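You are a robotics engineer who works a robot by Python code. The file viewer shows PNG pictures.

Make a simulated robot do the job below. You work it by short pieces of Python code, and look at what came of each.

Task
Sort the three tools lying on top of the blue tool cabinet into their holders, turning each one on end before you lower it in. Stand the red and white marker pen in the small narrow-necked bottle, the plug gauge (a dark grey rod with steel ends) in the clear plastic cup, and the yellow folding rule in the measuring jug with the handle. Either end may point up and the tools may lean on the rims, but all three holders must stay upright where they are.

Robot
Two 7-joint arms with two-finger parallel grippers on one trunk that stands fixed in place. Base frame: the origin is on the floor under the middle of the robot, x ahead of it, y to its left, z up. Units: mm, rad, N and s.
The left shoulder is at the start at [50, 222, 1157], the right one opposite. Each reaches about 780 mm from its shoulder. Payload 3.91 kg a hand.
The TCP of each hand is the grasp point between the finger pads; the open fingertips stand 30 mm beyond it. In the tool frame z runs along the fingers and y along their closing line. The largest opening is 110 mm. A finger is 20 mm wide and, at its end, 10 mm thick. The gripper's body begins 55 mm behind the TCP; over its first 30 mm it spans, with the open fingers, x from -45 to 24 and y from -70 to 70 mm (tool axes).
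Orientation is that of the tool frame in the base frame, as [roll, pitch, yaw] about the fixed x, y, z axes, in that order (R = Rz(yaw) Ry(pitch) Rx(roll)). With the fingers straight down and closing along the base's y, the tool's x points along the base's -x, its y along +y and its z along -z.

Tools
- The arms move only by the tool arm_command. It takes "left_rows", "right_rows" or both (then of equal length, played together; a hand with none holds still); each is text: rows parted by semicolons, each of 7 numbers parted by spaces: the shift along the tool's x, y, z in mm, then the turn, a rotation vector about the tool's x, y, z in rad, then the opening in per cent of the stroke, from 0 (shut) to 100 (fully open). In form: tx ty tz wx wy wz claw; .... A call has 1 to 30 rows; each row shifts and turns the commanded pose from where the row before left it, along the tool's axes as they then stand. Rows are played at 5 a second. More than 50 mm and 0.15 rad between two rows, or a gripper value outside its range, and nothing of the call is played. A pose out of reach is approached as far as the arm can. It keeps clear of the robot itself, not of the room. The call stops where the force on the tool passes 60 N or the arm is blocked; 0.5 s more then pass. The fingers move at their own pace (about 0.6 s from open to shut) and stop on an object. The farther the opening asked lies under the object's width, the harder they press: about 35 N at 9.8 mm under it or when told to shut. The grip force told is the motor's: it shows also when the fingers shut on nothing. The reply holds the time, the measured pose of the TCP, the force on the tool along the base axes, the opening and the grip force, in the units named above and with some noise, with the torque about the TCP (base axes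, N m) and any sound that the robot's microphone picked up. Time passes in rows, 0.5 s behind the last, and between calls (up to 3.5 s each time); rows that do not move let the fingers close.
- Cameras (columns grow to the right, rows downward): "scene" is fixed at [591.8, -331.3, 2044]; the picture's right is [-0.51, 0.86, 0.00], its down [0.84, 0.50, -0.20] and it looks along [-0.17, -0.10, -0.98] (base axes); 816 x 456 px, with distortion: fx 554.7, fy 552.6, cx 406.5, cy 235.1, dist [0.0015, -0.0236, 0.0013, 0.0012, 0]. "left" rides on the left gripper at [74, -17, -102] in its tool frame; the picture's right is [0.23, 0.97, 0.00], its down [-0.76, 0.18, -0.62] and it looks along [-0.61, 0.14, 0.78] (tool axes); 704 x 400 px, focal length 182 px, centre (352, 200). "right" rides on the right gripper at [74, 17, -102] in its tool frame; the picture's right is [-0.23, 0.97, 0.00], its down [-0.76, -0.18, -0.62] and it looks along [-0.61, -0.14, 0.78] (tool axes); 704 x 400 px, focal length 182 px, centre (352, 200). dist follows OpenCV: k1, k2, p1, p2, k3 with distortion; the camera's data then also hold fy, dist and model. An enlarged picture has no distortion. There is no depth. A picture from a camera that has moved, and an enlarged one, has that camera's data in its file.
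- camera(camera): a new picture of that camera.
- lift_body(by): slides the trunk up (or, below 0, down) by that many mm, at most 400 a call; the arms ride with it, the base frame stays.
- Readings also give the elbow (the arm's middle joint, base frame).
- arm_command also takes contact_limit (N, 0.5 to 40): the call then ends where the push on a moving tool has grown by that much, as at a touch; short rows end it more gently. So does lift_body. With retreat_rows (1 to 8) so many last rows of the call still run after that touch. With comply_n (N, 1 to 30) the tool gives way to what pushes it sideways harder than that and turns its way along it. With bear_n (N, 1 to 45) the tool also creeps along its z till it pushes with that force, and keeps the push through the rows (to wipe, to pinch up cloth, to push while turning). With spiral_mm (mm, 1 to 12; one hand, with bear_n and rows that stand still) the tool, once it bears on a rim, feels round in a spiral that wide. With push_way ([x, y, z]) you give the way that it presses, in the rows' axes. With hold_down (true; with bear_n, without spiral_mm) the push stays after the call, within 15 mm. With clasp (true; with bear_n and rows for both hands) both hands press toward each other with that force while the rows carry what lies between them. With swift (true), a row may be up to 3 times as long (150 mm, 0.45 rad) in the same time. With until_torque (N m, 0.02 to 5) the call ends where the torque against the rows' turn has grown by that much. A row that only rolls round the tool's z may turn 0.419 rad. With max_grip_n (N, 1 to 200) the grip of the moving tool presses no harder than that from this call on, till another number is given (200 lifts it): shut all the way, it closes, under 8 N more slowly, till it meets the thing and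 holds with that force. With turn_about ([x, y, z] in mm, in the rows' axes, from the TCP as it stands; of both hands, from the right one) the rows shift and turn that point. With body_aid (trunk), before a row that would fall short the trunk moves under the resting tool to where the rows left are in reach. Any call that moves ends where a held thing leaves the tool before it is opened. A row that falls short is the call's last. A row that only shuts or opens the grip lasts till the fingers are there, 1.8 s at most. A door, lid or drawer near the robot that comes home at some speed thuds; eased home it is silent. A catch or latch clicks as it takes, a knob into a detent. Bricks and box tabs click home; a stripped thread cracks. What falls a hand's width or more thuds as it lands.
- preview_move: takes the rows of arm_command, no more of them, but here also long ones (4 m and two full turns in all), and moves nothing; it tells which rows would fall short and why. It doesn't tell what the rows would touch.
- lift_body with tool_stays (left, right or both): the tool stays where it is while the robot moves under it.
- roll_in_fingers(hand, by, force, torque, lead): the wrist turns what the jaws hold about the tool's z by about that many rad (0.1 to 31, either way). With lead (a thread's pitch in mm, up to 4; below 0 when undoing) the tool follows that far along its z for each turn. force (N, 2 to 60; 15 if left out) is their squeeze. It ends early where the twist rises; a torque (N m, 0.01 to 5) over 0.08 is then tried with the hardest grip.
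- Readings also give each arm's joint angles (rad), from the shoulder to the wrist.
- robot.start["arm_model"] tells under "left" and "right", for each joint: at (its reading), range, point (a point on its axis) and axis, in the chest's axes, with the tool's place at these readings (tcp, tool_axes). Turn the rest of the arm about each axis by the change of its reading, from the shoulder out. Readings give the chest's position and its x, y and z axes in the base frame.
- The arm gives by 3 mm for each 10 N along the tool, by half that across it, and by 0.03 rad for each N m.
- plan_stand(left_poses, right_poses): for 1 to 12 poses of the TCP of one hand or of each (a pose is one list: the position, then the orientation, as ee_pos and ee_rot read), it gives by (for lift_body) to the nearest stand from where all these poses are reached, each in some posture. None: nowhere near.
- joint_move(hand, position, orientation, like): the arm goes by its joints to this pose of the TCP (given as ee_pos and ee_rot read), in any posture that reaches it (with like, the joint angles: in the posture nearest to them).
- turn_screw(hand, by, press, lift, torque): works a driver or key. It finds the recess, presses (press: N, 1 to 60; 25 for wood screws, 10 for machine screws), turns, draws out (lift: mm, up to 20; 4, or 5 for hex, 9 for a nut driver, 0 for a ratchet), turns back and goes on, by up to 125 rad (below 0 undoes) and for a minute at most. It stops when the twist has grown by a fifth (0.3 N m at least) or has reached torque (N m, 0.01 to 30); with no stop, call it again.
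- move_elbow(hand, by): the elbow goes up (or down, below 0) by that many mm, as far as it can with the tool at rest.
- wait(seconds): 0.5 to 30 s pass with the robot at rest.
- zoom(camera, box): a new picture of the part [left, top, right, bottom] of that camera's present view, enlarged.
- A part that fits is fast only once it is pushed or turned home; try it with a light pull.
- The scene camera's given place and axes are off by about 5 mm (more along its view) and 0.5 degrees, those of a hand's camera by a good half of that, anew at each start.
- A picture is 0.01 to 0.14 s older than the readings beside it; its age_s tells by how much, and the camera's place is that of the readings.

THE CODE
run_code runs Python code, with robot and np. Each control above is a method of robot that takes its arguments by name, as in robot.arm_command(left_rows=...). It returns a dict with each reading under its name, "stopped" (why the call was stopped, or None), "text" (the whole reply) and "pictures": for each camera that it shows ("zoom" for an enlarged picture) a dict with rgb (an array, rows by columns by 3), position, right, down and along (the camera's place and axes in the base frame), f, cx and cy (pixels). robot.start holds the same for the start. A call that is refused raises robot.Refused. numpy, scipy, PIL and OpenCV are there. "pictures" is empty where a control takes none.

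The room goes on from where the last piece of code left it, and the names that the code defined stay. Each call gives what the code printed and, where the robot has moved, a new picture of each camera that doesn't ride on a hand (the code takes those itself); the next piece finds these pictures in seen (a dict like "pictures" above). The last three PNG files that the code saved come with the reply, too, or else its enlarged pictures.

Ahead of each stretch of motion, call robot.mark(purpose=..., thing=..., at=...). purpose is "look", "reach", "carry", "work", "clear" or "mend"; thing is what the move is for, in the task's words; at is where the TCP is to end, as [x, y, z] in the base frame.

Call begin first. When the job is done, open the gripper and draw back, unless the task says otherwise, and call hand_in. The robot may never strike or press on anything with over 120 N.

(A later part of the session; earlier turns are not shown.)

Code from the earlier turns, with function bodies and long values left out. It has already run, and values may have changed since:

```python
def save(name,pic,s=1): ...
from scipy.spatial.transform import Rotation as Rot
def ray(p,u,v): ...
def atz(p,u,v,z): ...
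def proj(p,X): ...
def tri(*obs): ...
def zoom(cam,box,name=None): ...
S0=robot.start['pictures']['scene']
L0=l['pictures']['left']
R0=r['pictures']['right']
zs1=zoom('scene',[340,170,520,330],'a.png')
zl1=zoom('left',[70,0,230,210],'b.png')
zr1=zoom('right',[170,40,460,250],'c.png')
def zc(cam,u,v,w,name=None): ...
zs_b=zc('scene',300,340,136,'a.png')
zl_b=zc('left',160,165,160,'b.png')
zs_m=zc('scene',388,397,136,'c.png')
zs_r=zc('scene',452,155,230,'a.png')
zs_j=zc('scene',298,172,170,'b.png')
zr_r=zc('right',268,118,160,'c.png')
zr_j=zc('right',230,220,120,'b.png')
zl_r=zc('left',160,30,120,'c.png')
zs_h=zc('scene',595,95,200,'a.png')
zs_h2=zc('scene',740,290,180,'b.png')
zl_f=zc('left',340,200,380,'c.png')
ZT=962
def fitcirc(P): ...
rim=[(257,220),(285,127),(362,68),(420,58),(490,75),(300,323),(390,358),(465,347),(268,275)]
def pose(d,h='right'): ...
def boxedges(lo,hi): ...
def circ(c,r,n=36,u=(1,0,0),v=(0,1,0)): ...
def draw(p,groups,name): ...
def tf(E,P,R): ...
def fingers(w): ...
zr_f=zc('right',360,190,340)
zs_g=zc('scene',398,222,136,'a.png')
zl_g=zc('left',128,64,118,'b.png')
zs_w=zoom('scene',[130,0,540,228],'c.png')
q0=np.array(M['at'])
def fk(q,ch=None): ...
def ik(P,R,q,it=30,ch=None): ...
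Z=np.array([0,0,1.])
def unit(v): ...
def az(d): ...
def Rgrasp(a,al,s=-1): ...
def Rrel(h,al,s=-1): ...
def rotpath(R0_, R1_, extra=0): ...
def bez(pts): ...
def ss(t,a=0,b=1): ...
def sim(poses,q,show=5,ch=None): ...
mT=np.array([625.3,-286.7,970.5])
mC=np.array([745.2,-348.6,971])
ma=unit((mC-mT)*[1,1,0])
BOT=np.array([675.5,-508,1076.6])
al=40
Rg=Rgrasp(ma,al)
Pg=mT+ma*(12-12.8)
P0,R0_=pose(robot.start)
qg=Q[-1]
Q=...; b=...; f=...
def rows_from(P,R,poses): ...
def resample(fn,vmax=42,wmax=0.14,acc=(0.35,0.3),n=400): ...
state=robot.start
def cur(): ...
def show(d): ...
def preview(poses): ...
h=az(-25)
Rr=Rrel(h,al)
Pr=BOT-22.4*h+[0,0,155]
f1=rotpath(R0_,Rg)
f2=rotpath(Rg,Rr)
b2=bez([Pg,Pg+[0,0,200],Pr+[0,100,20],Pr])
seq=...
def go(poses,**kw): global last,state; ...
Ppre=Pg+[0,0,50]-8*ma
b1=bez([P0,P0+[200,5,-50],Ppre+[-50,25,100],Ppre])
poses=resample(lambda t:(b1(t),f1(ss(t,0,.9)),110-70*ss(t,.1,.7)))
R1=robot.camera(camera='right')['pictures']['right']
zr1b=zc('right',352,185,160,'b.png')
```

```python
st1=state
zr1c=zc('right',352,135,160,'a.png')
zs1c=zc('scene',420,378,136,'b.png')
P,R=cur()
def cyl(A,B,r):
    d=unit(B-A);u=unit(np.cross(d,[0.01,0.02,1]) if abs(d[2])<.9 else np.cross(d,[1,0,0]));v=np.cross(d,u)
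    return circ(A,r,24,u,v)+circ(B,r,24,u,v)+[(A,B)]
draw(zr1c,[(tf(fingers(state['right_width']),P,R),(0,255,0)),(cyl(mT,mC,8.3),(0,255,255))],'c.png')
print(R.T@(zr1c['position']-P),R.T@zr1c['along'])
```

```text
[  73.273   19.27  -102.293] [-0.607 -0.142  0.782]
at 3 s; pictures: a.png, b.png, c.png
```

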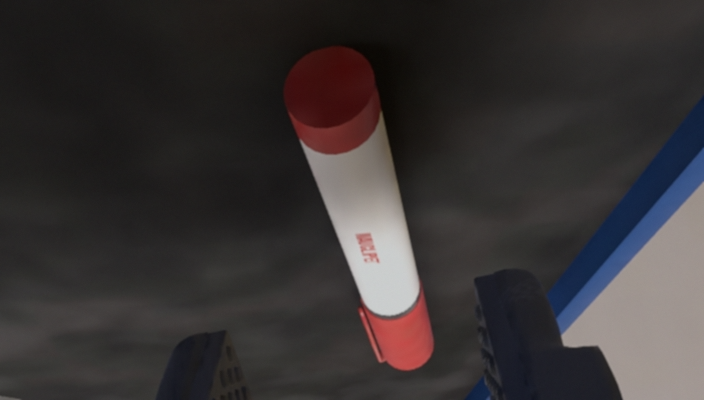

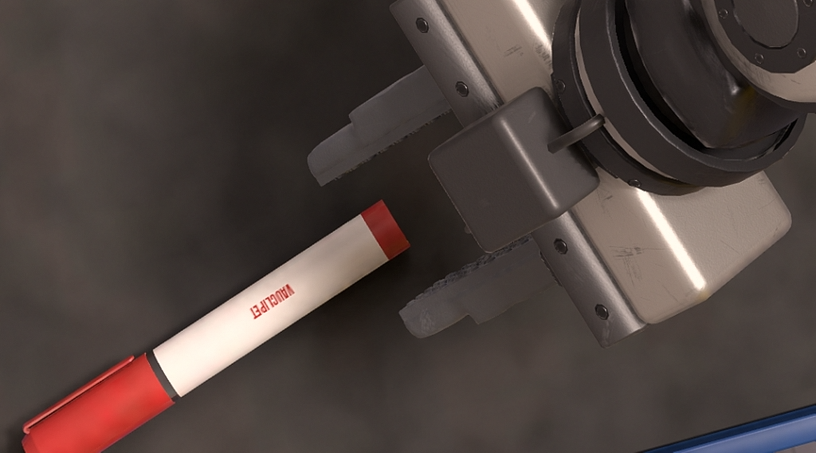

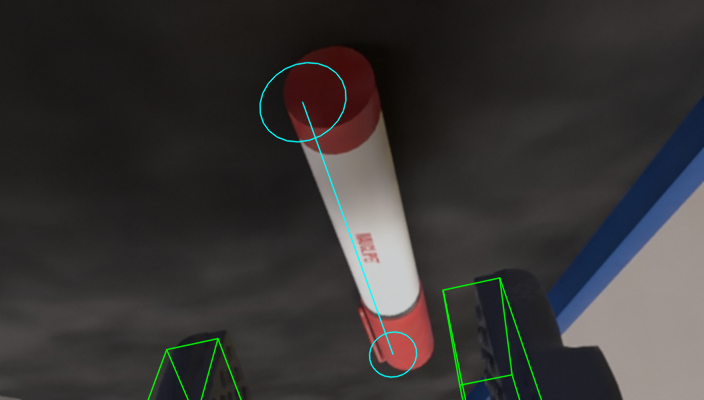

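```python
for i in range(4):
    d=robot.camera(camera='right');print({k:v for k,v in d.items() if k in('clock','right_ee_pos','right_ee_rot','right_width')},d['pictures']['right']['position'],d['pictures']['right']['along'])
print(d.keys(),d['text'])
print(last[0],last[0]+last[1]@[74,17,-102])
```

```text
{} [ 517.5 -211.4 1073.8] [ 0.794 -0.568 -0.214]
{} [ 517.5 -211.4 1073.8] [ 0.794 -0.568 -0.214]
{} [ 517.5 -211.4 1073.8] [ 0.794 -0.568 -0.214]
{} [ 517.5 -211.4 1073.8] [ 0.794 -0.568 -0.214]
dict_keys(['stopped', 'text', 'taken', 'pictures']) taken
[ 617.481 -282.663 1043.   ] [ 516.65  -211.476 1073.57 ]
at 3 s; pictures: none, as the robot has not moved
```

```python
from scipy.optimize import least_squares
CT={'right':(np.array([73.3,17.1,-102.]),np.c_[unit([-0.227,0.974,0]),unit([-0.7617,-0.1775,-0.6231]),unit([-0.6068,-0.1414,0.7822])]),
    'left':(np.array([73.3,-17.1,-102.]),np.c_[unit([0.227,0.974,0]),unit([-0.7617,0.1775,-0.6231]),unit([-0.6068,0.1414,0.7822])])}
def camR(p): return np.c_[p['right'],p['down'],p['along']]
def toolof(p,h='right'):
    R=Rot.from_matrix(camR(p)@CT[h][1].T).as_matrix();return p['position']-R@CT[h][0],R
print(toolof(R0),toolof(L0,'left')[0],toolof(R1)[0])
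def corr(p,c):
    q=dict(p);Rc=camR(p);q['position']=p['position']+Rc@c[:3];Rn=Rc@Rot.from_rotvec(c[3:]).as_matrix()
    q['right'],q['down'],q['along']=Rn.T;return q
T0r,T0l,T1=toolof(R0),toolof(L0,'left'),toolof(R1)
# world points: name -> [(cam,pic,u,v,sigma px)]
WO={'rivet':[('s',zs_r,461,394,1),('r',zr_r,577,349,1),('l',zl_r,340,91,1)],
 'ruleA':[('s',zs_r,365,33,2),('r',zr_r,116,81,2)],
 'botrim':[('s',zs_b,365.5,219,1),('l',zl_b,237,349,1.5)],
 'cuprim':[('s',zs1,343,347,1),('l',zl_b,392,114,2)],
 'glong':[('s',zs_g,488,381,2),('l',zl_g,574,350,1.5),('r',zr1,359,292,1)],
 'mtail':[('s',zs_m,586,110,1.5),('r',zr1c,329.5,87,1.5)],
 'mring':[('s',zs_m,357,260,3),('r',zr1c,389,290,2.5)],
 'cFL':[('s',S0,534,400,1),('l',zl1,595,324,2),('r',zr1,587,318,2)],
 'cBR':[('s',zs_j,78,32,3),('r',zr_j,67,159,3)]}
# tool points: (key, sx, sy) ; params in TP
TO=[('s',zs1c,T1,'s2',-1,-1,423,26,2),('s',zs1c,T1,'s1',-1,-1,462,88,2),('s',zs1c,T1,'s1',-1,1,561,246,2),('s',zs1c,T1,'s2',-1,1,602,311,2),
 ('s',zs_h,T0r,'s2',-1,-1,244,298,2),('s',zs_h,T0r,'s1',-1,-1,298,325,2),('s',zs_h,T0r,'s1',-1,1,436,398,2),('s',zs_h,T0r,'s2',-1,1,492,427,2),
 ('s',zs_h2,T0l,'s2',-1,-1,344,253,2),('s',zs_h2,T0l,'s1',-1,-1,418,294,3),
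 ('r',zr_f,T0r,'s2',1,-1,39,370,1),('r',zr_f,T0r,'s1',1,-1,152,357,1),('r',zr_f,T0r,'s1',1,1,481,312,1),('r',zr_f,T0r,'s2',1,1,643,291,1),
 ('l',zl_f,T0l,'s2',1,-1,139,250,1),('l',zl_f,T0l,'s1',1,-1,263,269,1),('l',zl_f,T0l,'s1',1,1,523,307,1),('l',zl_f,T0l,'s2',1,1,614,321,1),
 ('r',zr1b,T1,'tip',1,-1,226,111,3),('r',zr1b,T1,'tip',1,1,474,58,3),('r',zr1b,T1,'tip',-1,-1,259,197,4),
 ('s',zs1c,T1,'tip',-1,-1,320,186,3),('s',zs1c,T1,'tip',-1,1,399,311,3)]
def bundle():
    names=list(WO);X0=[tri(*[(o[1],o[2],o[3]) for o in WO[n]])[0] for n in names]
    x0=np.r_[np.zeros(18),[22,28,50,-58],[10,22,30],np.ravel(X0)]
    def unp(x): return {'s':x[0:6],'r':x[6:12],'l':x[12:18]},x[18:22],x[22:25],dict(zip(names,x[25:].reshape(-1,3)))
    def res(x):
        C,sc,tp,W=unp(x);r=[]
        for n in names:
            for c,p,u,v,s in WO[n]: r+=list((proj(corr(p,C[c]),W[n])-[u,v])/s)
        for c,p,(P,R),k,sx,sy,u,v,s in TO:
            X={'s1':[sc[0],sc[1],sc[3]],'s2':[sc[0],sc[2],sc[3]],'tip':tp}[k]*np.array([sx,sy,1])
            r+=list((proj(corr(p,C[c]),P+R@X)-[u,v])/s)
        r+=list(C['s']/[4,4,7,.007,.007,.007])+list(C['r']/[2.5,2.5,3,.004,.004,.004])+list(C['l']/[2.5,2.5,3,.004,.004,.004])+[(tp[2]-30)/.7,(tp[0]-10)/2]
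        return np.array(r)
    s=least_squares(res,x0,x_scale=np.r_[[1,1,1,.002,.002,.002]*3,np.ones(len(x0)-18)],loss='soft_l1')
    print('rms',np.sqrt(np.mean(s.fun**2)),'max',np.abs(s.fun).max(),np.abs(s.fun).argmax())
    return unp(s.x)
C,sc,tp,W=bundle()
print(C,sc,tp)
for k,v in W.items():print(k,v)
```

```text
(array([ 207.202, -271.979, 1296.398]), array([[-1.,  0.,  0.],
       [ 0.,  1.,  0.],
       [-0.,  0., -1.]])) [ 340.941  -10.174 1342.128] [ 617.72  -282.256 1042.104]
rms 0.4514798529526351 max 2.061049987183498 96
{'s': array([ 2.801,  0.942, -5.252, -0.003, -0.005,  0.003]), 'r': array([-0.964,  0.508,  6.183, -0.001, -0.001, -0.005]), 'l': array([ 0.175,  1.047, -1.437,  0.002,  0.002, -0.002])} [ 23.441  25.264  45.84  -64.499] [ 9.449 21.841 30.06 ]
rivet [ 292.752 -372.112  993.425]
ruleA [ 131.877 -525.519  994.271]
botrim [ 680.992 -509.783 1074.557]
cuprim [ 510.743 -380.95  1059.536]
glong [ 422.914 -422.461  968.961]
mtail [ 631.552 -286.431  968.356]
mring [ 707.645 -325.876  969.874]
cFL [556.844 -79.088 964.599]
cBR [ 400.909 -877.357  966.78 ]
at 3 s; pictures: none, as the robot has not moved
```

```python
ZT=960.5
cs=lambda p:corr(p,C['s']);cr=lambda p:corr(p,C['r']);cl=lambda p:corr(p,C['l'])
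mT=W['mtail'].copy();mC=atz(cs(zs_m),223,347,969.8);ma=unit((mC-mT)*[1,1,0]);print(mC,ma,np.linalg.norm(mC-mT))
Rg=Rgrasp(ma,al);Pg=mT-0.5*ma;Pg[2]=ZT+30.8
def cur():
    return toolof(robot.camera(camera='right')['pictures']['right'])
def line(P1,R1_,w0,w1,via=(),rot=(0,1),wt=(0,1),**kw):
    P,R=cur();f=rotpath(R,R1_);b=bez([P,*via,P1])
    return resample(lambda t:(b(t),f(ss(t,*rot)),w0+(w1-w0)*ss(t,*wt)),**kw)
go(line(Pg,Rg,40,40,via=[Pg+[0,0,20]],vmax=22))
print(cur()[0]-Pg)
zr2=zc('right',352,185,160,'a.png');zs2=zc('scene',400,385,136,'b.png')
```

```text
[ 751.557 -348.526  969.8  ] [ 0.888 -0.46   0.   ] 135.1267764315635
stopped None
clock 4.7
right_ee_pos [629.6, -286.7, 1001.1]
right_ee_rot [3.136, 0.702, 2.66]
right_ft_force [0.3, 0.1, -0.7]
right_wrist_torque [-0.04, -0.01, -0.01]
right_width 41.8
right_gripper_force 0.1
right_joint angles [-1.161, 2.559, 0.857, 1.421, -1.902, 0.974, -1.655]
right_elbow [291.1, -371.3, 1249.5]
chest position [0.6, -0.7, 1157.9]
right hand out of reach, approached as far as the arm can row 5 (row 5: joint 1, 2 at its end (1 is at the shoulder); short by 7.0 mm and 0.0 rad)
right joints allow a turn about the tool's z of [4.538, -1.222]
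rows 6 err [-3.333 -0.42   8.702] [-0.004 -0.005  0.003]
[-3.333 -0.42   8.702]
at 5 s; pictures: scene, a.png, b.png
```

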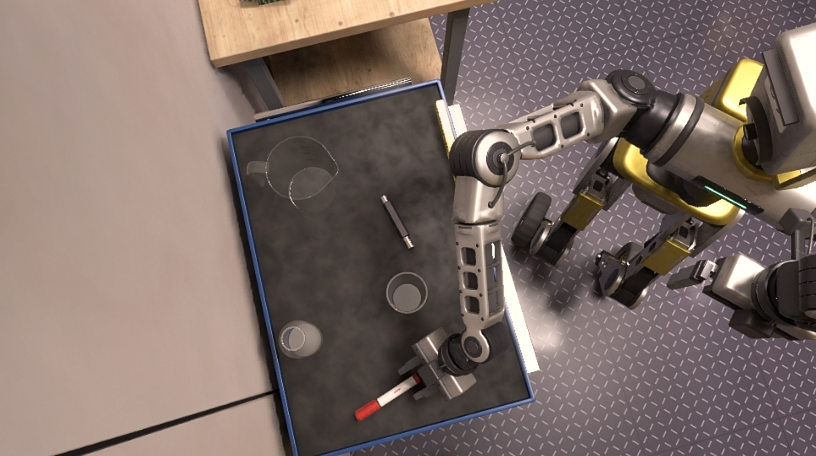

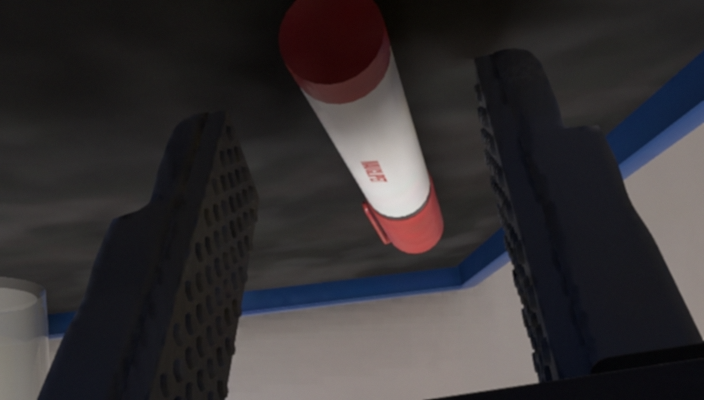

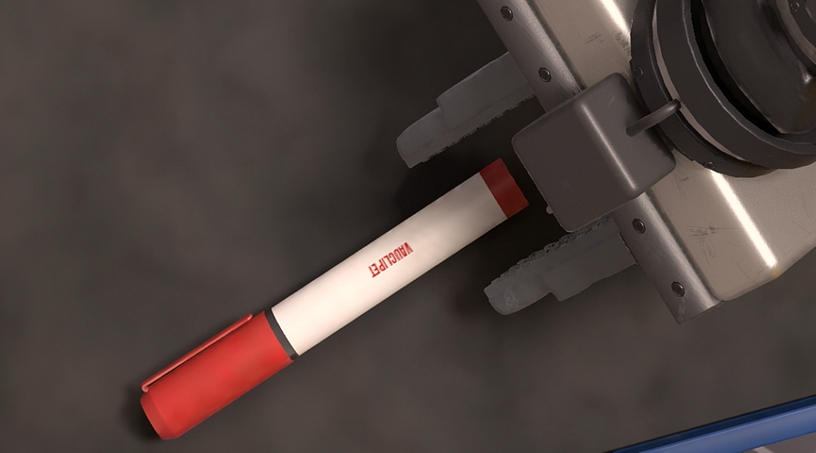

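```python
T2=cur()
zr2b=zc('right',352,165,160)
draw(cr(zr2b),[(tf(fingers(43.7),*T2),(0,255,0)),(cyl(mT,mC,8.2),(0,255,255))],'a.png')
draw(cs(zs2),[(tf(fingers(43.7),*T2),(0,255,0)),(cyl(mT,mC,8.2),(0,255,255))],'b.png')
preview([(Pg,Rg,40)]);
print(fk(np.array(state['right_joint angles']),np.array(state['chest position']))[0],T2[0])
```

```text
right hand would fall short: row 1 (row 1: joint 1, 2 at its end (1 is at the shoulder); short by 8.0 mm and 0.0 rad; another posture of the arm reaches the last pose; with body_aid the robot looks for a place from which the rows are in reach)
[ 629.927 -286.627 1001.734] [ 627.775 -286.621 1000.002]
at 5 s; pictures: scene, a.png, b.png
```

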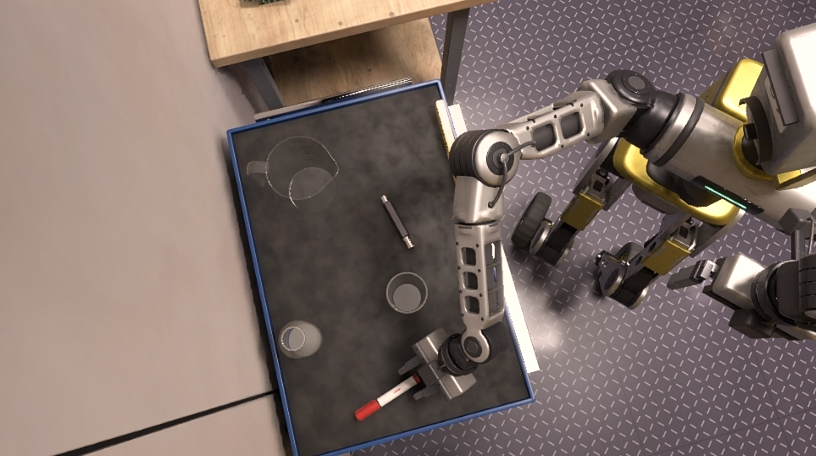

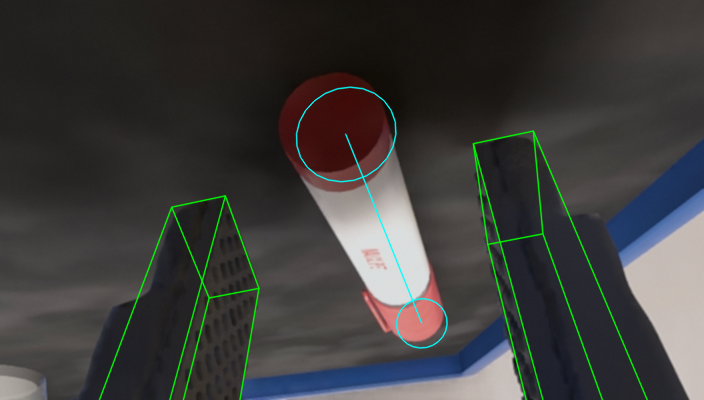

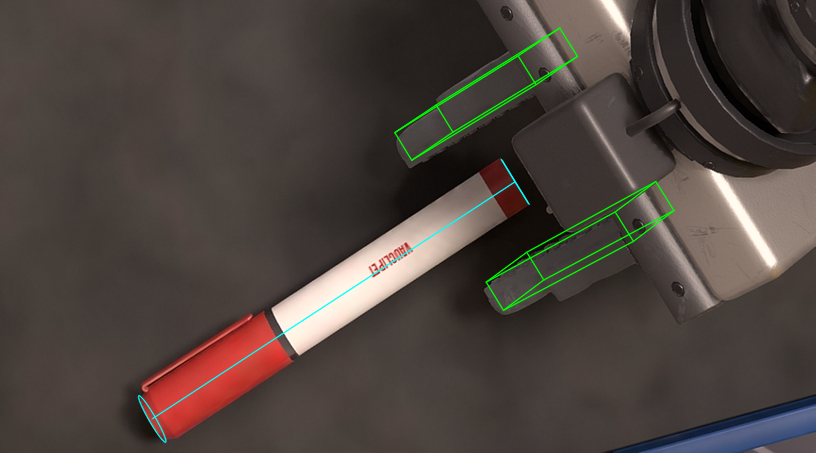

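```python
robot.mark(purpose='reach',thing='red and white marker pen',at=[629.1,-286.6,991.0])
state=robot.lift_body(by=-10,contact_limit=6);show(state)
def cur():
    Pc,Rc=toolof(robot.camera(camera='right')['pictures']['right'])
    Pm,Rm=pose(state)
    return (Pc+Pm)/2,Rot.from_matrix([Rc,Rm]).mean().as_matrix()
T2=cur();print(T2[0])
zr2b=zc('right',352,185,160)
draw(cr(zr2b),[(tf(fingers(43.7),*toolof(zr2b)),(0,255,0)),(cyl(mT,mC,8.2),(0,255,255))],'a.png')
```

```text
stopped None
clock 6.1
right_ee_pos [629.2, -286.7, 990.0]
right_ee_rot [3.136, 0.702, 2.66]
right_ft_force [-0.5, -0.8, -0.9]
right_wrist_torque [0.0, 0.0, 0.03]
right_width 41.8
right_gripper_force 0.1
right_joint angles [-1.162, 2.56, 0.853, 1.421, -1.904, 0.97, -1.651]
right_elbow [292.7, -373.2, 1236.6]
chest position [0.6, -0.3, 1148.7]
[ 629.097 -286.34   990.402]
at 6 s; pictures: scene, a.png
```

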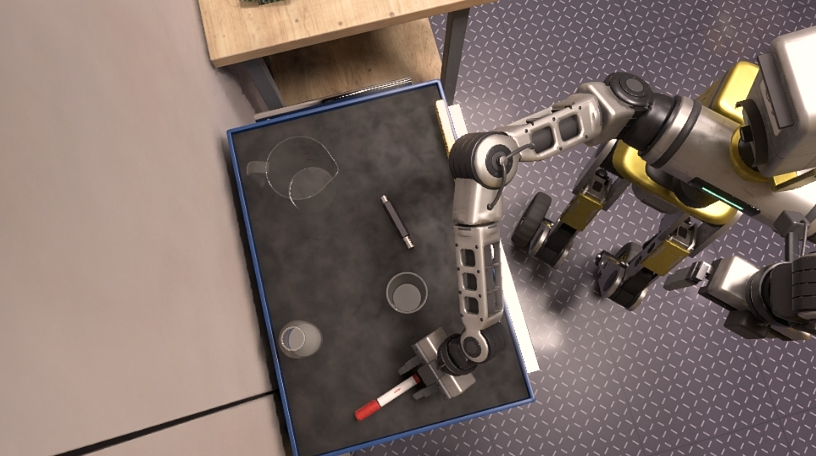

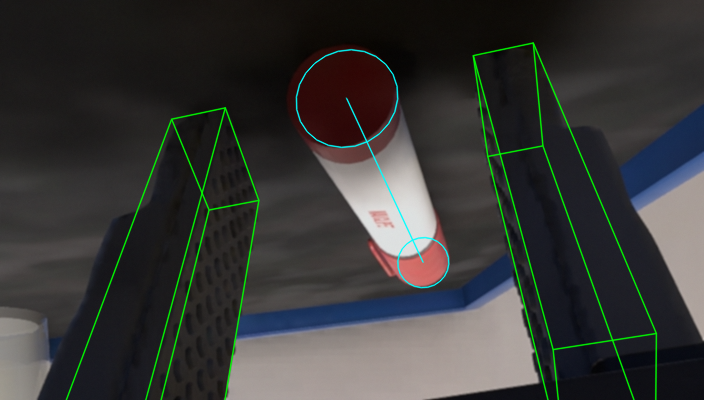

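```python
state=robot.arm_command(right_rows='0 0 0 0 0 0 0');show(state)
T3=cur()
zr3=zc('right',352,185,160,'a.png');zs3=zc('scene',400,385,136,'b.png')
```

```text
stopped None
clock 6.7
right_ee_pos [629.1, -286.7, 989.9]
right_ee_rot [3.136, 0.702, 2.66]
right_ft_force [-0.3, 0.3, -0.2]
right_wrist_torque [0.01, -0.02, 0.0]
right_width 15.6
right_gripper_force 34.9
right_joint angles [-1.162, 2.56, 0.853, 1.422, -1.904, 0.97, -1.651]
right_elbow [292.7, -373.2, 1236.6]
chest position [0.6, -0.3, 1148.7]
left_mean force [0.06, -0.22, 0.04]
right_mean force [-0.2, 0.02, -0.07]
right joints allow a turn about the tool's z of [4.538, -1.222]
at 7 s; pictures: scene, a.png, b.png
```

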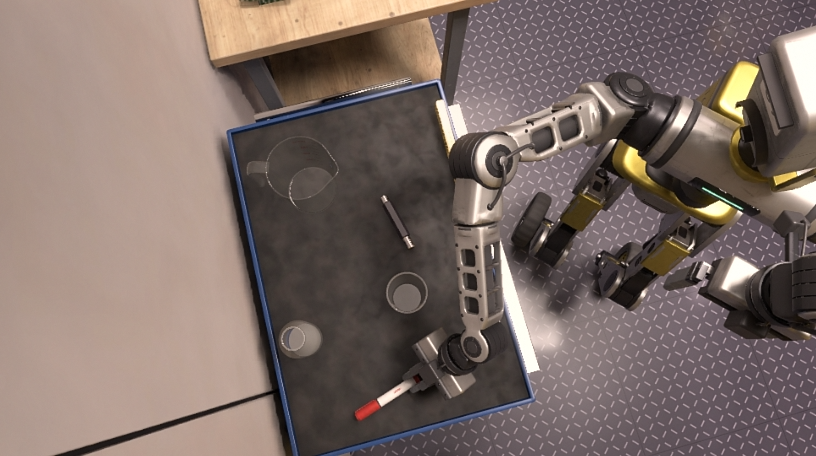

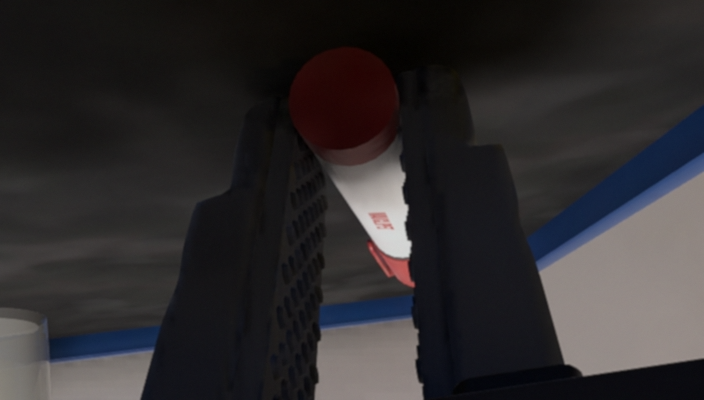

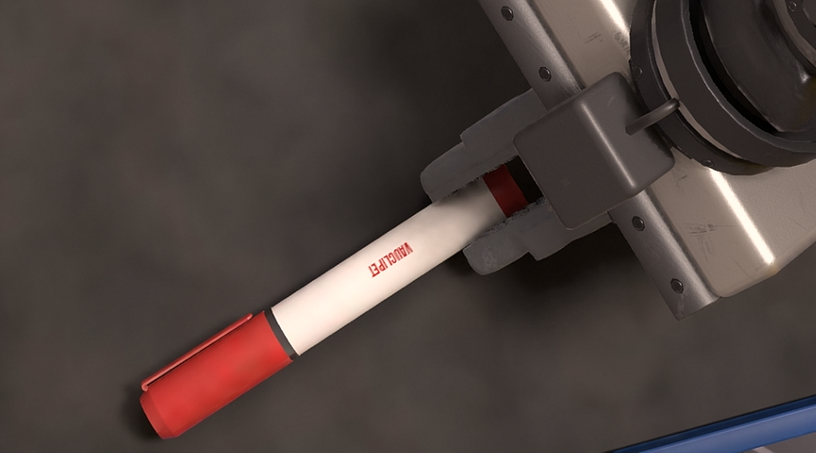

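```python
P3,R3=T3
mTt=R3.T@(mT-P3);mCt=R3.T@(mC-P3);print(mTt,mCt)
BOT=W['botrim'].copy();CUP=W['cuprim'].copy()
for z in (1100,1105,1110): print(z,fitcirc([atz(cs(zs_j),u,v,z) for u,v in rim]),atz(cs(zs_j),599,212,z))
jb=fitcirc([atz(cs(zs_j),u,v,ZT+2) for u,v in [(365,320),(384,258),(438,209),(490,202),(591,300),(560,385),(470,423),(410,404)]]);print(jb)
JUG=np.r_[jb[0],1106];SP=atz(cs(zs_j),585,212,1106)
OBS={'bot':(BOT,34),'cup':(CUP,37),'jug':(JUG,60),'spout':(SP,10)}
def boxpts(lo,hi,s=6):
    g=np.meshgrid(*[np.linspace(a,b,max(2,int((b-a)/s)+1)) for a,b in zip(lo,hi)]);return np.stack(g,-1).reshape(-1,3)
def handpts(w):
    d={}
    d['fing']=np.vstack([boxpts((-10,w/2,5),(10,w/2+10,30),3),boxpts((-10,-w/2-10,5),(10,-w/2,30),3),boxpts((-12,w/2,-55),(12,w/2+16,5)),boxpts((-12,-w/2-16,-55),(12,-w/2,5))])
    d['body']=np.vstack([boxpts((-24,-62,-112),(24,62,-55)),boxpts((-50,-20,-112),(-24,20,-60)),boxpts((-40,-40,-220),(40,40,-112),10)])
    d['cam']=boxpts((-24,-24,-30),(24,24,8))@CT['right'][1].T+CT['right'][0]
    return d
def clear(poses,obj=None,skip=()):
    out={}
    for i,(P,R,w) in enumerate(poses):
        d=handpts(max(w,16))
        if obj is not None:d['obj']=obj
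        for k,X in d.items():
            X=X@R.T+P
            ds={'top':X[:,2].min()-ZT}
            for n,(c,r) in OBS.items():
                if n in skip: continue
                dr=np.linalg.norm(X[:,:2]-c[:2],axis=1)-r;dz=X[:,2]-c[2]
                ds[n]=np.where((dr<0)&(dz<0),np.maximum(dr,dz),np.hypot(np.maximum(dr,0),np.maximum(dz,0))).min()
            for n,v in ds.items():
                if v<out.get((k,n),(40,))[0]: out[(k,n)]=(round(float(v),1),i)
    print(out)
def upright(At,Bt,h,lean=0):
    # tool orientation that makes A->B point straight down with the fingers pointing along h; lean tips the top toward h
    a=unit(Bt-At);n=unit(np.array([0,0,1.])-a*a[2])
    R=np.c_[-Z,h,np.cross(-Z,h)]@np.c_[a,n,np.cross(a,n)].T
    return Rot.from_rotvec(np.cross(Z,h)*np.radians(lean)).as_matrix()@R
h=az(-22);Rr=upright(mTt,mCt,h);Pr=BOT+[0,0,18]-Rr@mCt
f2=rotpath(R3,Rr)
if f2.tw<0:f2=rotpath(R3,Rr,1)
print(f2.tw,f2.sw,Pr)
b2=bez([P3,P3+[-5,0,210],Pr+[-10,90,35],Pr])
poses=resample(lambda t:(b2(t),f2(ss(t,0.04,1)),0),wmax=0.145)
print(len(poses));clear(poses,np.linspace(mTt,mCt,20))
preview(poses+[(Pr-[0,0,125],Rr,0)]);
Q=sim(poses+[(Pr-[0,0,d],Rr,0) for d in range(20,130,20)],np.array(state['right_joint angles']),ch=np.array(state['chest position']))
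```

```text
[12.462  1.023 18.283] [-91.569   1.083 104.52 ]
1100 (array([ 418.662, -659.28 ]), np.float64(60.21897386137078), np.float64(1.238958444049743)) [ 384.278 -596.446 1100.   ]
1105 (array([ 419.576, -657.534]), np.float64(59.901682034490264), np.float64(1.2324304120505687)) [ 385.373 -595.03  1105.   ]
1110 (array([ 420.49 , -655.788]), np.float64(59.584390207605146), np.float64(1.2259023800577822)) [ 386.468 -593.615 1110.   ]
(array([ 419.05 , -656.927]), np.float64(49.542402360308245), np.float64(1.071272682561549))
3.07355560370845 0.18702129260524228 [ 660.954 -500.576 1229.758]
26
{('fing', 'top'): (9.7, 0), ('body', 'cup'): (38.2, 1), ('obj', 'top'): (17.1, 0), ('obj', 'bot'): (18.0, 25)}
every row is in reach
0 [ 629. -286. 1000.] [-1.14  2.56  0.85  1.43 -1.88  0.98 -1.66] elbow [ 289. -373. 1244.] 
5 [ 631. -312. 1134.] [-0.93  2.52  0.92  1.33 -1.68  1.12 -1.48] elbow [ 259. -383. 1289.] 
10 [ 637. -347. 1189.] [-0.87  2.49  0.95  1.22 -1.63  1.13 -0.95] elbow [ 247. -390. 1299.] 
15 [ 644. -386. 1221.] [-0.85  2.47  0.95  1.1  -1.59  1.11 -0.39] elbow [ 241. -395. 1300.] 
20 [ 652. -434. 1237.] [-0.87  2.44  0.95  0.95 -1.54  1.05  0.15] elbow [ 240. -401. 1294.] 
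25 [ 661. -501. 1230.] [-0.95  2.43  0.97  0.72 -1.43  0.97  0.36] elbow [ 249. -405. 1276.] 
30 [ 661. -501. 1130.] [-1.    2.32  0.82  0.99 -1.54  0.75  0.6 ] elbow [ 237. -431. 1252.] 
31 [ 661. -501. 1110.] [-1.02  2.31  0.79  1.02 -1.56  0.7   0.65] elbow [ 237. -433. 1248.]
at 7 s; pictures: scene
```

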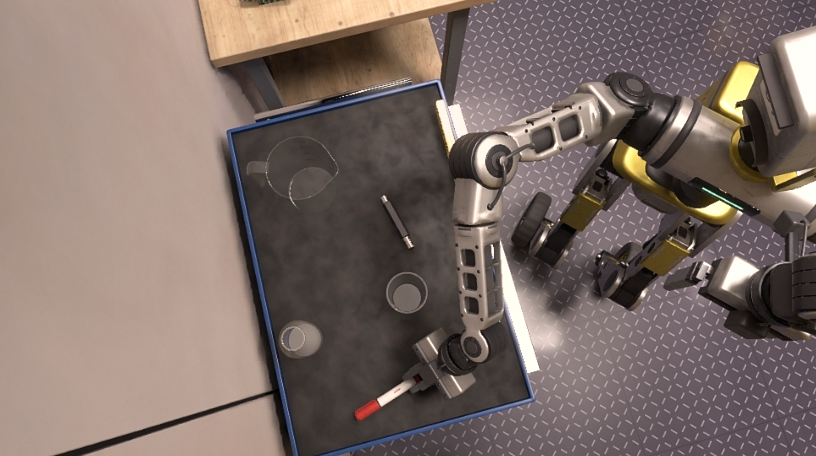

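```python
robot.mark(purpose='carry',thing='red and white marker pen',at=[float(x) for x in Pr-[0,0,125]])
go(poses)
T4=cur()
R4=robot.camera(camera='right')['pictures']['right'];save('a.png',R4)
zr4=zc('right',362,200,120,'b.png');zl4=zc('left',120,190,160,'c.png')
```

```text
stopped None
clock 12.4
right_ee_pos [662.2, -500.4, 1229.3]
right_ee_rot [3.136, -0.878, -0.376]
right_ft_force [-0.2, 0.1, 0.1]
right_wrist_torque [0.01, 0.0, -0.03]
right_width 15.6
right_gripper_force 35.2
right_joint angles [-1.005, 2.421, 1.117, 0.695, -1.532, 1.016, 0.344]
right_elbow [254.5, -402.5, 1265.3]
chest position [-0.0, 0.5, 1146.6]
right joints allow a turn about the tool's z of [2.618, -3.316]
rows 26 err [ 1.226  0.177 -0.33 ] [ 0.    -0.001 -0.005]
at 12 s; pictures: scene, a.png, b.png, c.png
```

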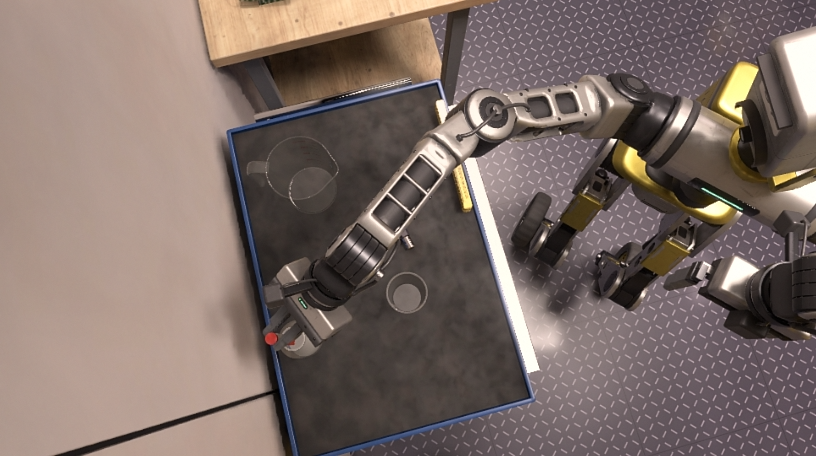

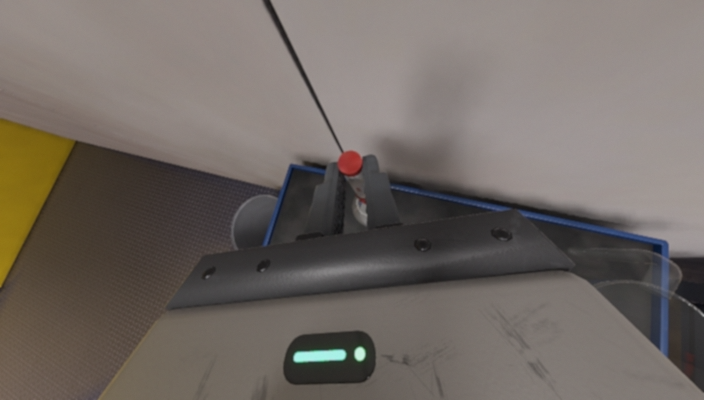

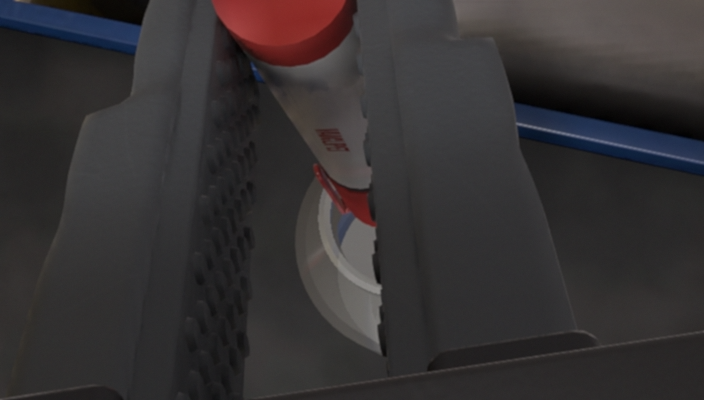

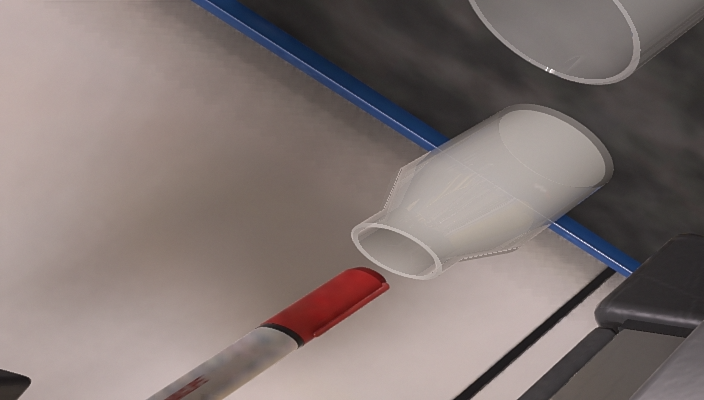

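```python
zs4=zc('scene',295,338,136)
P4,R4_=T4
gr=[(cyl(P4+R4_@mTt,P4+R4_@mCt,8.5),(0,255,255)),(circ(BOT,20.8)+circ(BOT,17.7)+[(BOT,BOT+[0,0,18])],(0,255,0))]
draw(cs(zs4),gr,'a.png');draw(cr(zr4),gr,'b.png');draw(cl(zl4),gr,'c.png')
```

```text
at 12 s; pictures: a.png, b.png, c.png
```

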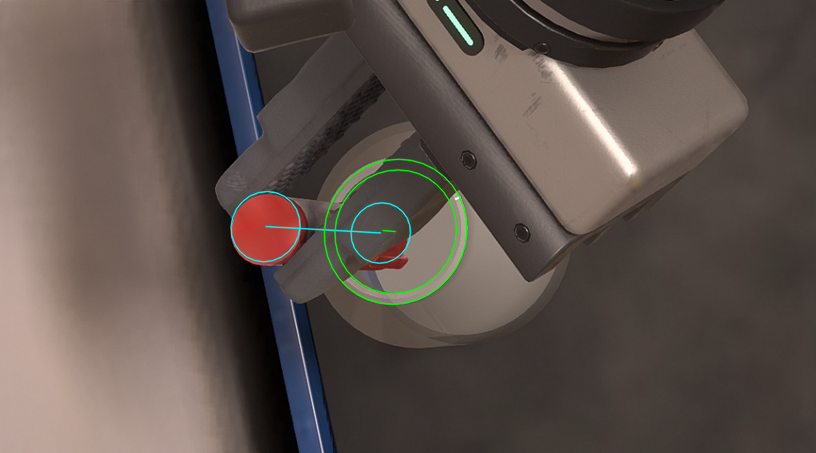

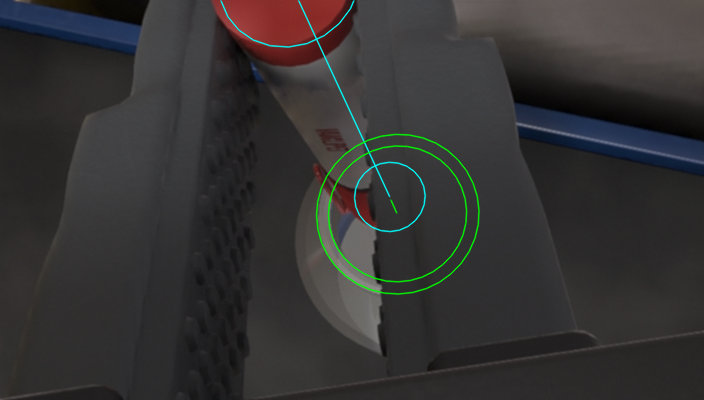

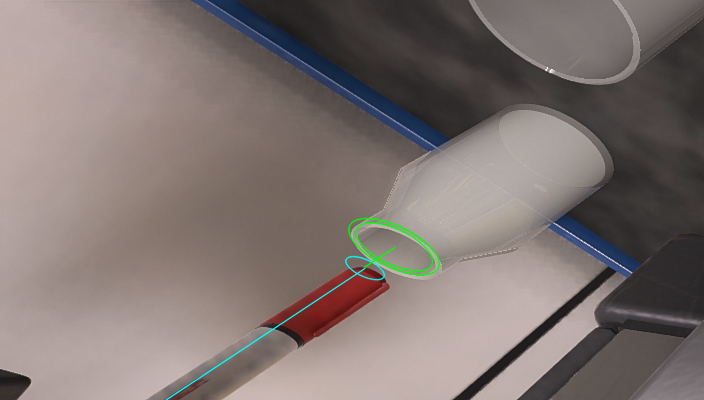

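```python
Pin=np.r_[P4[:2]+[-1.2,-0.8],1105]
go(line(Pin,R4_,0,0,vmax=22))
T5=cur()
zl5=zc('left',135,190,118,'a.png');zr5=zc('right',352,180,160,'b.png')
```

```text
stopped None
clock 14.5
right_ee_pos [661.0, -499.1, 1105.1]
right_ee_rot [3.136, -0.878, -0.374]
right_ft_force [-0.6, -0.5, -0.7]
right_wrist_torque [0.01, -0.01, 0.0]
right_width 15.6
right_gripper_force 34.9
right_joint angles [-1.035, 2.302, 0.817, 1.018, -1.583, 0.712, 0.644]
right_elbow [237.5, -434.8, 1244.2]
chest position [-0.1, 0.5, 1146.4]
right joints allow a turn about the tool's z of [2.269, -3.665]
rows 9 err [-0.092  1.95  -0.063] [ 0.001 -0.001 -0.002]
at 14 s; pictures: scene, a.png, b.png
```

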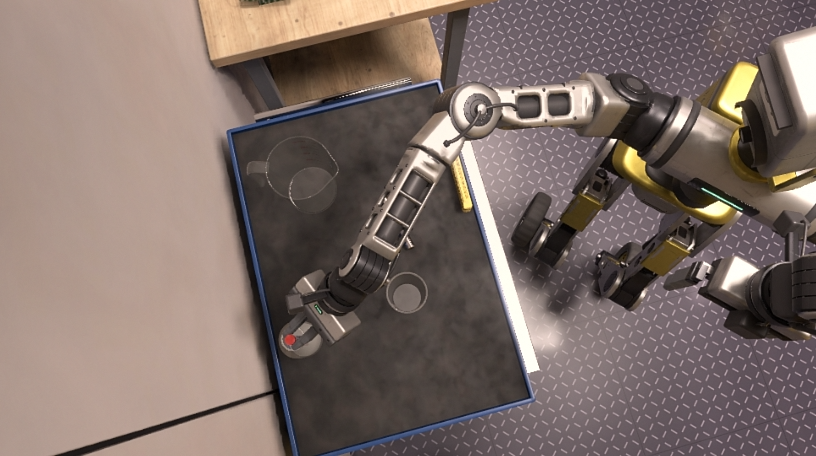

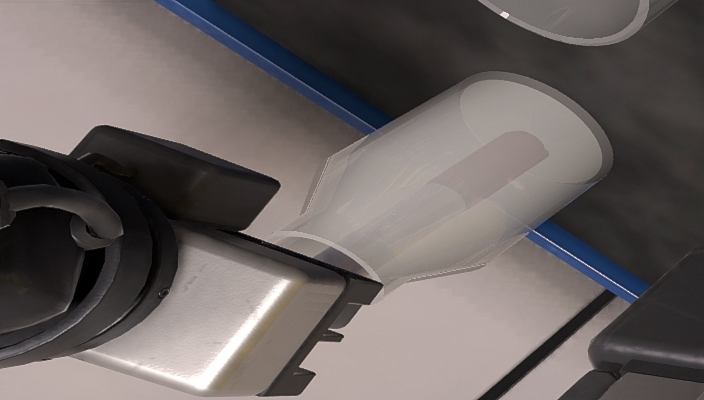

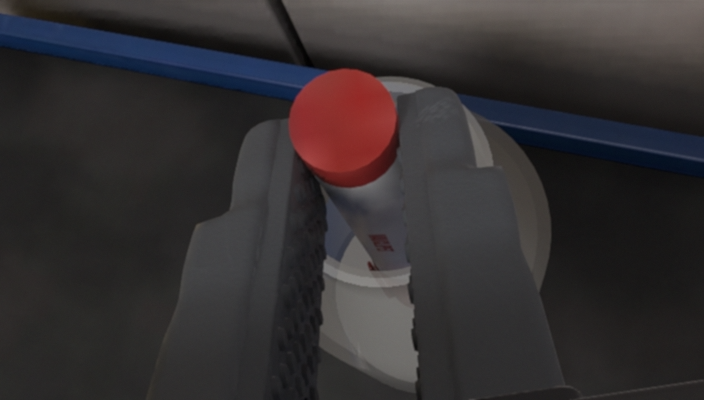

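```python
zs5=zc('scene',315,315,136)
draw(cs(zs5),[(tf(tf(boxedges((-24,-24,-30),(24,24,8)),*CT['right']),*T5),(0,255,0)),(tf(boxedges((-24,-62,-112),(24,62,-55)),*T5),(0,255,255))],'a.png')
gL=atz(cs(zs_g),488,381,969.6);gS=atz(cs(zs_g),322,73,969.6);ga=unit(gS-gL);print(gL,gS,ga,np.linalg.norm(gS-gL))
def grasp_pose(E,a,al,s,dist,gap=1.0):
    # E: top end centre; contact centre 'dist' from it; lowest finger corner 'gap' over the top
    A=np.radians(al);n1=30*np.cos(A)+10*abs(np.sin(A));zt=ZT+gap+n1;nax=zt-E[2]
    aa=np.linspace(-40,60,1001);zz=aa*np.sin(A)+nax*np.cos(A);xx=aa*np.cos(A)-nax*np.sin(A)
    c=aa[(zz<=30)&(abs(xx)<=10)]
    P=E+a*(dist-c.mean());P[2]=zt
    return P,Rgrasp(a,al,s)
qn=np.array(state['right_joint angles']);chn=np.array(state['chest position'])
for s,alg in ((-1,0),(-1,8),(1,8)):
    Pg,Rg=grasp_pose(gL,ga,alg,s,12);print('=====',s,alg,Pg)
    f=rotpath(T5[1],Rg);b=bez([T5[0],T5[0]+[-60,25,90],Pg+[-10,-25,200],Pg])
    ps=[(b(t),f(ss(t,.1,.8)),45) for t in np.linspace(0,1,31)];clear(ps[3:]);Q=sim(ps,qn,30,chn)
    At,Bt=Rg.T@(gL-Pg),Rg.T@(gS-Pg)
    for hd in (-20,10,30):
        h=az(hd);Rr=upright(At,Bt,h);Pr=CUP+[0,0,18]-Rr@Bt
        Rl=upright(At,Bt,h,18);Pl=np.r_[CUP[:2],968]-14*h-Rl@Bt
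        f=rotpath(Rg,Rr);b=bez([Pg,Pg+[0,0,220],Pr+[-40,-20,20],Pr]);f3=rotpath(Rr,Rl)
        ps=[(b(t),f(ss(t,.1,1)),16) for t in np.linspace(0,1,31)]+[(Pr+(Pl-Pr)*t,f3(t),16) for t in np.linspace(0,1,11)[1:]]
        print('--',hd,f.tw,f.sw);clear(ps);Q2=sim(ps,Q[-1],30,chn);print('travel',np.abs(np.diff(np.r_[Q,Q2],axis=0)).sum(0),'min j6',np.abs(Q2[:,5]).min())
```

```text
[ 422.837 -422.43   969.6  ] [ 359.485 -524.71   969.6  ] [-0.527 -0.85   0.   ] 120.30986361620728
===== -1 0 [ 416.518 -432.632  991.5  ]
{('fing', 'bot'): (27.7, 0), ('fing', 'top'): (1.0, 27), ('body', 'cup'): (32.6, 27), ('cam', 'cup'): (12.8, 27)}
0 [ 661. -499. 1105.] [-1.03  2.31  0.81  1.01 -1.57  0.71  0.64] elbow [ 237. -433. 1243.] 
30 [ 417. -433.  992.] [-0.63  1.98  0.47  1.66 -1.25  1.35 -0.74] elbow [ 140. -491. 1239.] 
-- -20 1.3652987085415385 1.5707963267948966
{('fing', 'top'): (1.0, 0), ('body', 'cup'): (27.1, 40), ('cam', 'cup'): (12.8, 0), ('fing', 'cup'): (-0.5, 40)}
0 [ 417. -433.  992.] [-0.63  1.99  0.46  1.66 -1.25  1.34 -0.74] elbow [ 140. -490. 1240.] 
28 [ 482. -378. 1190.] [-0.3   1.83  0.38  2.31 -2.86  1.16  1.66] elbow [  92. -507. 1221.] ERR 0.073
29 [ 486. -376. 1188.] [-0.34  1.86  0.4   2.3  -2.86  1.17  1.72] elbow [  98. -505. 1226.] ERR 0.120
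30 [ 490. -373. 1186.] [-0.36  1.89  0.39  2.29 -2.86  1.18  1.77] elbow [ 103. -502. 1234.] ERR 0.140
31 [ 492. -374. 1175.] [-0.37  1.9   0.38  2.29 -2.86  1.17  1.78] elbow [ 105. -501. 1236.] ERR 0.124
32 [ 494. -375. 1164.] [-0.39  1.91  0.38  2.28 -2.86  1.16  1.79] elbow [ 107. -500. 1236.] ERR 0.107
33 [ 496. -376. 1153.] [-0.41  1.91  0.38  2.27 -2.86  1.15  1.79] elbow [ 110. -500. 1236.] ERR 0.091
34 [ 498. -376. 1143.] [-0.44  1.92  0.38  2.26 -2.86  1.14  1.8 ] elbow [ 112. -499. 1236.] ERR 0.074
35 [ 500. -377. 1132.] [-0.47  1.92  0.39  2.25 -2.86  1.13  1.8 ] elbow [ 115. -499. 1235.] ERR 0.056
36 [ 502. -378. 1121.] [-0.49  1.93  0.39  2.24 -2.86  1.11  1.8 ] elbow [ 118. -498. 1235.] ERR 0.038
37 [ 504. -378. 1110.] [-0.52  1.93  0.4   2.23 -2.86  1.1   1.8 ] elbow [ 122. -497. 1235.] ERR 0.020
40 [ 509. -380. 1078.] [-0.59  1.97  0.4   2.18 -2.83  1.05  1.83] elbow [ 133. -493. 1238.] 
travel [1.914 0.905 0.696 1.631 2.492 1.915 4.358] min j6 1.0527148483187663
-- 10 0.8416999329432396 1.5707963267948966
{('fing', 'top'): (1.0, 0), ('body', 'cup'): (27.1, 40), ('cam', 'cup'): (12.8, 0), ('fing', 'cup'): (-0.5, 40)}
0 [ 417. -433.  992.] [-0.63  1.99  0.46  1.66 -1.25  1.34 -0.74] elbow [ 140. -490. 1240.] 
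30 [ 489. -385. 1186.] [ 0.15  1.01  0.39  2.12 -2.14  0.75  0.21] elbow [  91. -478.  999.] 
40 [ 509. -381. 1078.] [ 0.1   1.05  0.22  2.04 -2.16  0.83  0.2 ] elbow [  84. -482. 1004.] 
travel [1.442 1.491 0.811 1.425 1.788 2.245 2.762] min j6 0.7466431940094278
-- 30 0.4926340825443738 1.5707963267948966
{('fing', 'top'): (1.0, 0), ('body', 'cup'): (27.1, 40), ('cam', 'cup'): (12.8, 0), ('fing', 'cup'): (-0.5, 40)}
0 [ 417. -433.  992.] [-0.63  1.99  0.46  1.66 -1.25  1.34 -0.74] elbow [ 140. -490. 1240.] 
30 [ 492. -392. 1186.] [ 0.09  1.17  0.39  1.84 -1.2   0.67 -0.56] elbow [  78. -499. 1040.] 
40 [ 510. -382. 1078.] [ 0.07  1.28  0.14  1.81 -1.29  0.66 -0.53] elbow [  76. -508. 1065.] 
travel [1.363 1.393 0.912 1.163 1.122 2.28  2.226] min j6 0.6637356400296757
===== -1 8 [ 418.229 -429.869  992.6  ]
{('fing', 'bot'): (27.7, 0), ('fing', 'top'): (1.0, 27), ('body', 'cup'): (19.5, 27), ('cam', 'cup'): (1.0, 27), ('fing', 'cup'): (35.2, 27)}
0 [ 661. -499. 1105.] [-1.03  2.31  0.81  1.01 -1.57  0.71  0.64] elbow [ 237. -433. 1243.] 
30 [ 418. -430.  993.] [-0.68  2.1   0.46  1.65 -1.27  1.38 -0.68] elbow [ 162. -475. 1258.] 
-- -20 1.4856629074481391 1.460878947134812
{('fing', 'top'): (1.0, 0), ('fing', 'cup'): (-0.5, 40), ('body', 'cup'): (19.5, 0), ('cam', 'cup'): (1.0, 0)}
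0 [ 418. -430.  993.] [-0.67  2.1   0.45  1.65 -1.26  1.38 -0.68] elbow [ 162. -474. 1259.] 
30 [ 489. -373. 1189.] [-0.27  1.92  0.4   2.26 -2.72  1.13  1.65] elbow [  97. -499. 1247.] 
40 [ 509. -380. 1081.] [-0.5   2.01  0.38  2.14 -2.56  0.99  1.69] elbow [ 130. -488. 1254.] 
travel [1.748 0.803 0.637 1.613 2.409 1.989 4.203] min j6 0.9856497903417183
-- 10 0.9361225027744665 1.524775660586595
{('fing', 'top'): (1.0, 0), ('fing', 'cup'): (-0.5, 40), ('body', 'cup'): (19.5, 0), ('cam', 'cup'): (1.0, 0)}
0 [ 418. -430.  993.] [-0.67  2.1   0.45  1.65 -1.26  1.38 -0.68] elbow [ 162. -474. 1259.] 
30 [ 488. -385. 1189.] [ 0.17  1.17  0.36  2.1  -2.05  0.83  0.29] elbow [  87. -499. 1042.] 
40 [ 509. -381. 1081.] [ 0.21  1.25  0.07  2.01 -2.05  0.88  0.31] elbow [  89. -504. 1059.] 
travel [1.514 1.411 0.901 1.415 1.612 2.19  2.836] min j6 0.8318787314643701
-- 30 0.5533668628187265 1.55440759231142
{('fing', 'top'): (1.0, 0), ('fing', 'cup'): (-0.5, 40), ('body', 'cup'): (19.5, 0), ('cam', 'cup'): (1.0, 0)}
0 [ 418. -430.  993.] [-0.67  2.1   0.45  1.65 -1.26  1.38 -0.68] elbow [ 162. -474. 1259.] 
30 [ 491. -392. 1189.] [ 0.06  1.33  0.39  1.82 -1.17  0.7  -0.48] elbow [  72. -513. 1085.] 
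40 [ 510. -382. 1081.] [ 0.34  1.45 -0.18  1.79 -1.25  0.68 -0.44] elbow [  81. -517. 1116.] 
travel [1.596 1.395 1.168 1.146 1.145 2.43  2.293] min j6 0.6261276980852836
===== 1 8 [ 418.229 -429.869  992.6  ]
{('fing', 'bot'): (27.7, 0), ('fing', 'top'): (1.0, 27), ('body', 'cup'): (7.9, 27), ('fing', 'cup'): (35.2, 27)}
0 [ 661. -499. 1105.] [-1.03  2.31  0.81  1.01 -1.57  0.71  0.64] elbow [ 237. -433. 1243.] 
30 [ 418. -430.  993.] [-0.62  2.17  0.34  1.65 -1.19  1.31  2.43] elbow [ 166. -464. 1276.] 
-- -20 1.4856629074481391 1.460878947134812
{('fing', 'top'): (1.0, 0), ('fing', 'cup'): (-0.5, 40), ('body', 'cup'): (7.9, 0)}
0 [ 418. -430.  993.] [-0.62  2.17  0.33  1.65 -1.18  1.3   2.43] elbow [ 166. -463. 1277.] 
14 [ 436. -411. 1176.] [-0.03  2.38  0.13  1.83 -1.19  1.12  3.  ] elbow [  77. -424. 1364.] ERR 0.023
15 [ 439. -409. 1181.] [ 0.01  2.57 -0.06  1.88 -1.03  0.86  3.  ] elbow [  66. -385. 1396.] ERR 0.045
16 [ 441. -407. 1185.] [ 0.04  2.57 -0.13  1.94 -1.02  0.7   3.  ] elbow [  60. -386. 1395.] ERR 0.157
17 [ 444. -404. 1189.] [ 0.04  2.57 -0.23  2.01 -0.9   0.46  3.  ] elbow [  60. -388. 1394.] ERR 0.306
18 [ 447. -402. 1192.] [ 0.01  2.57 -0.31  2.07 -0.64  0.25  3.  ] elbow [  67. -389. 1393.] ERR 0.504
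19 [ 450. -399. 1194.] [-0.01  2.57 -0.34  2.12 -0.41  0.12  3.  ] elbow [  72. -389. 1392.] ERR 0.651
20 [ 453. -397. 1196.] [-0.03  2.57 -0.35  2.16 -0.22  0.01  3.  ] elbow [  75. -389. 1392.] ERR 0.758
21 [ 456. -394. 1197.] [ 0.03  2.57 -0.27  2.18  1.01 -0.22  1.7 ] elbow [  63. -388. 1394.] ERR 0.549
30 [ 489. -373. 1189.] [-0.14  2.13  0.17  2.26  0.41 -1.04  1.88] elbow [  91. -473. 1302.] 
40 [ 509. -380. 1081.] [-0.43  2.12  0.25  2.14  0.57 -0.92  1.81] elbow [ 134. -472. 1284.] 
travel [1.983 1.132 1.783 1.613 3.963 4.013 4.549] min j6 0.011012217451217655
-- 10 0.9361225027744665 1.524775660586595
{('fing', 'top'): (1.0, 0), ('fing', 'cup'): (-0.5, 40), ('body', 'cup'): (7.9, 0)}
0 [ 418. -430.  993.] [-0.62  2.17  0.33  1.65 -1.18  1.3   2.43] elbow [ 166. -463. 1277.] 
19 [ 449. -407. 1194.] [ 0.34  2.05 -0.09  1.94 -1.25  0.79  3.  ] elbow [  24. -487. 1281.] ERR 0.029
30 [ 488. -385. 1189.] [ 0.22  2.15 -0.35  2.1  -0.64 -0.22  2.7 ] elbow [  34. -475. 1303.] 
40 [ 509. -381. 1081.] [-0.17  2.2  -0.19  2.01 -0.33 -0.15  2.44] elbow [  99. -465. 1312.] 
travel [2.072 1.177 1.465 1.415 2.05  3.157 3.046] min j6 0.030637502638400052
-- 30 0.5533668628187265 1.55440759231142
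{('fing', 'top'): (1.0, 0), ('fing', 'cup'): (-0.5, 40), ('body', 'cup'): (7.9, 0)}
0 [ 418. -430.  993.] [-0.62  2.17  0.33  1.65 -1.18  1.3   2.43] elbow [ 166. -463. 1277.] 
30 [ 491. -392. 1189.] [ 0.26  1.17  0.34  1.82 -1.36  0.88  2.74] elbow [  96. -498. 1043.] 
40 [ 510. -382. 1081.] [ 0.27  1.29  0.02  1.79 -1.42  0.85  2.76] elbow [  91. -508. 1072.] 
travel [1.738 1.518 1.201 1.146 1.3   2.102 2.337] min j6 0.848321282747143
at 14 s; pictures: a.png
```

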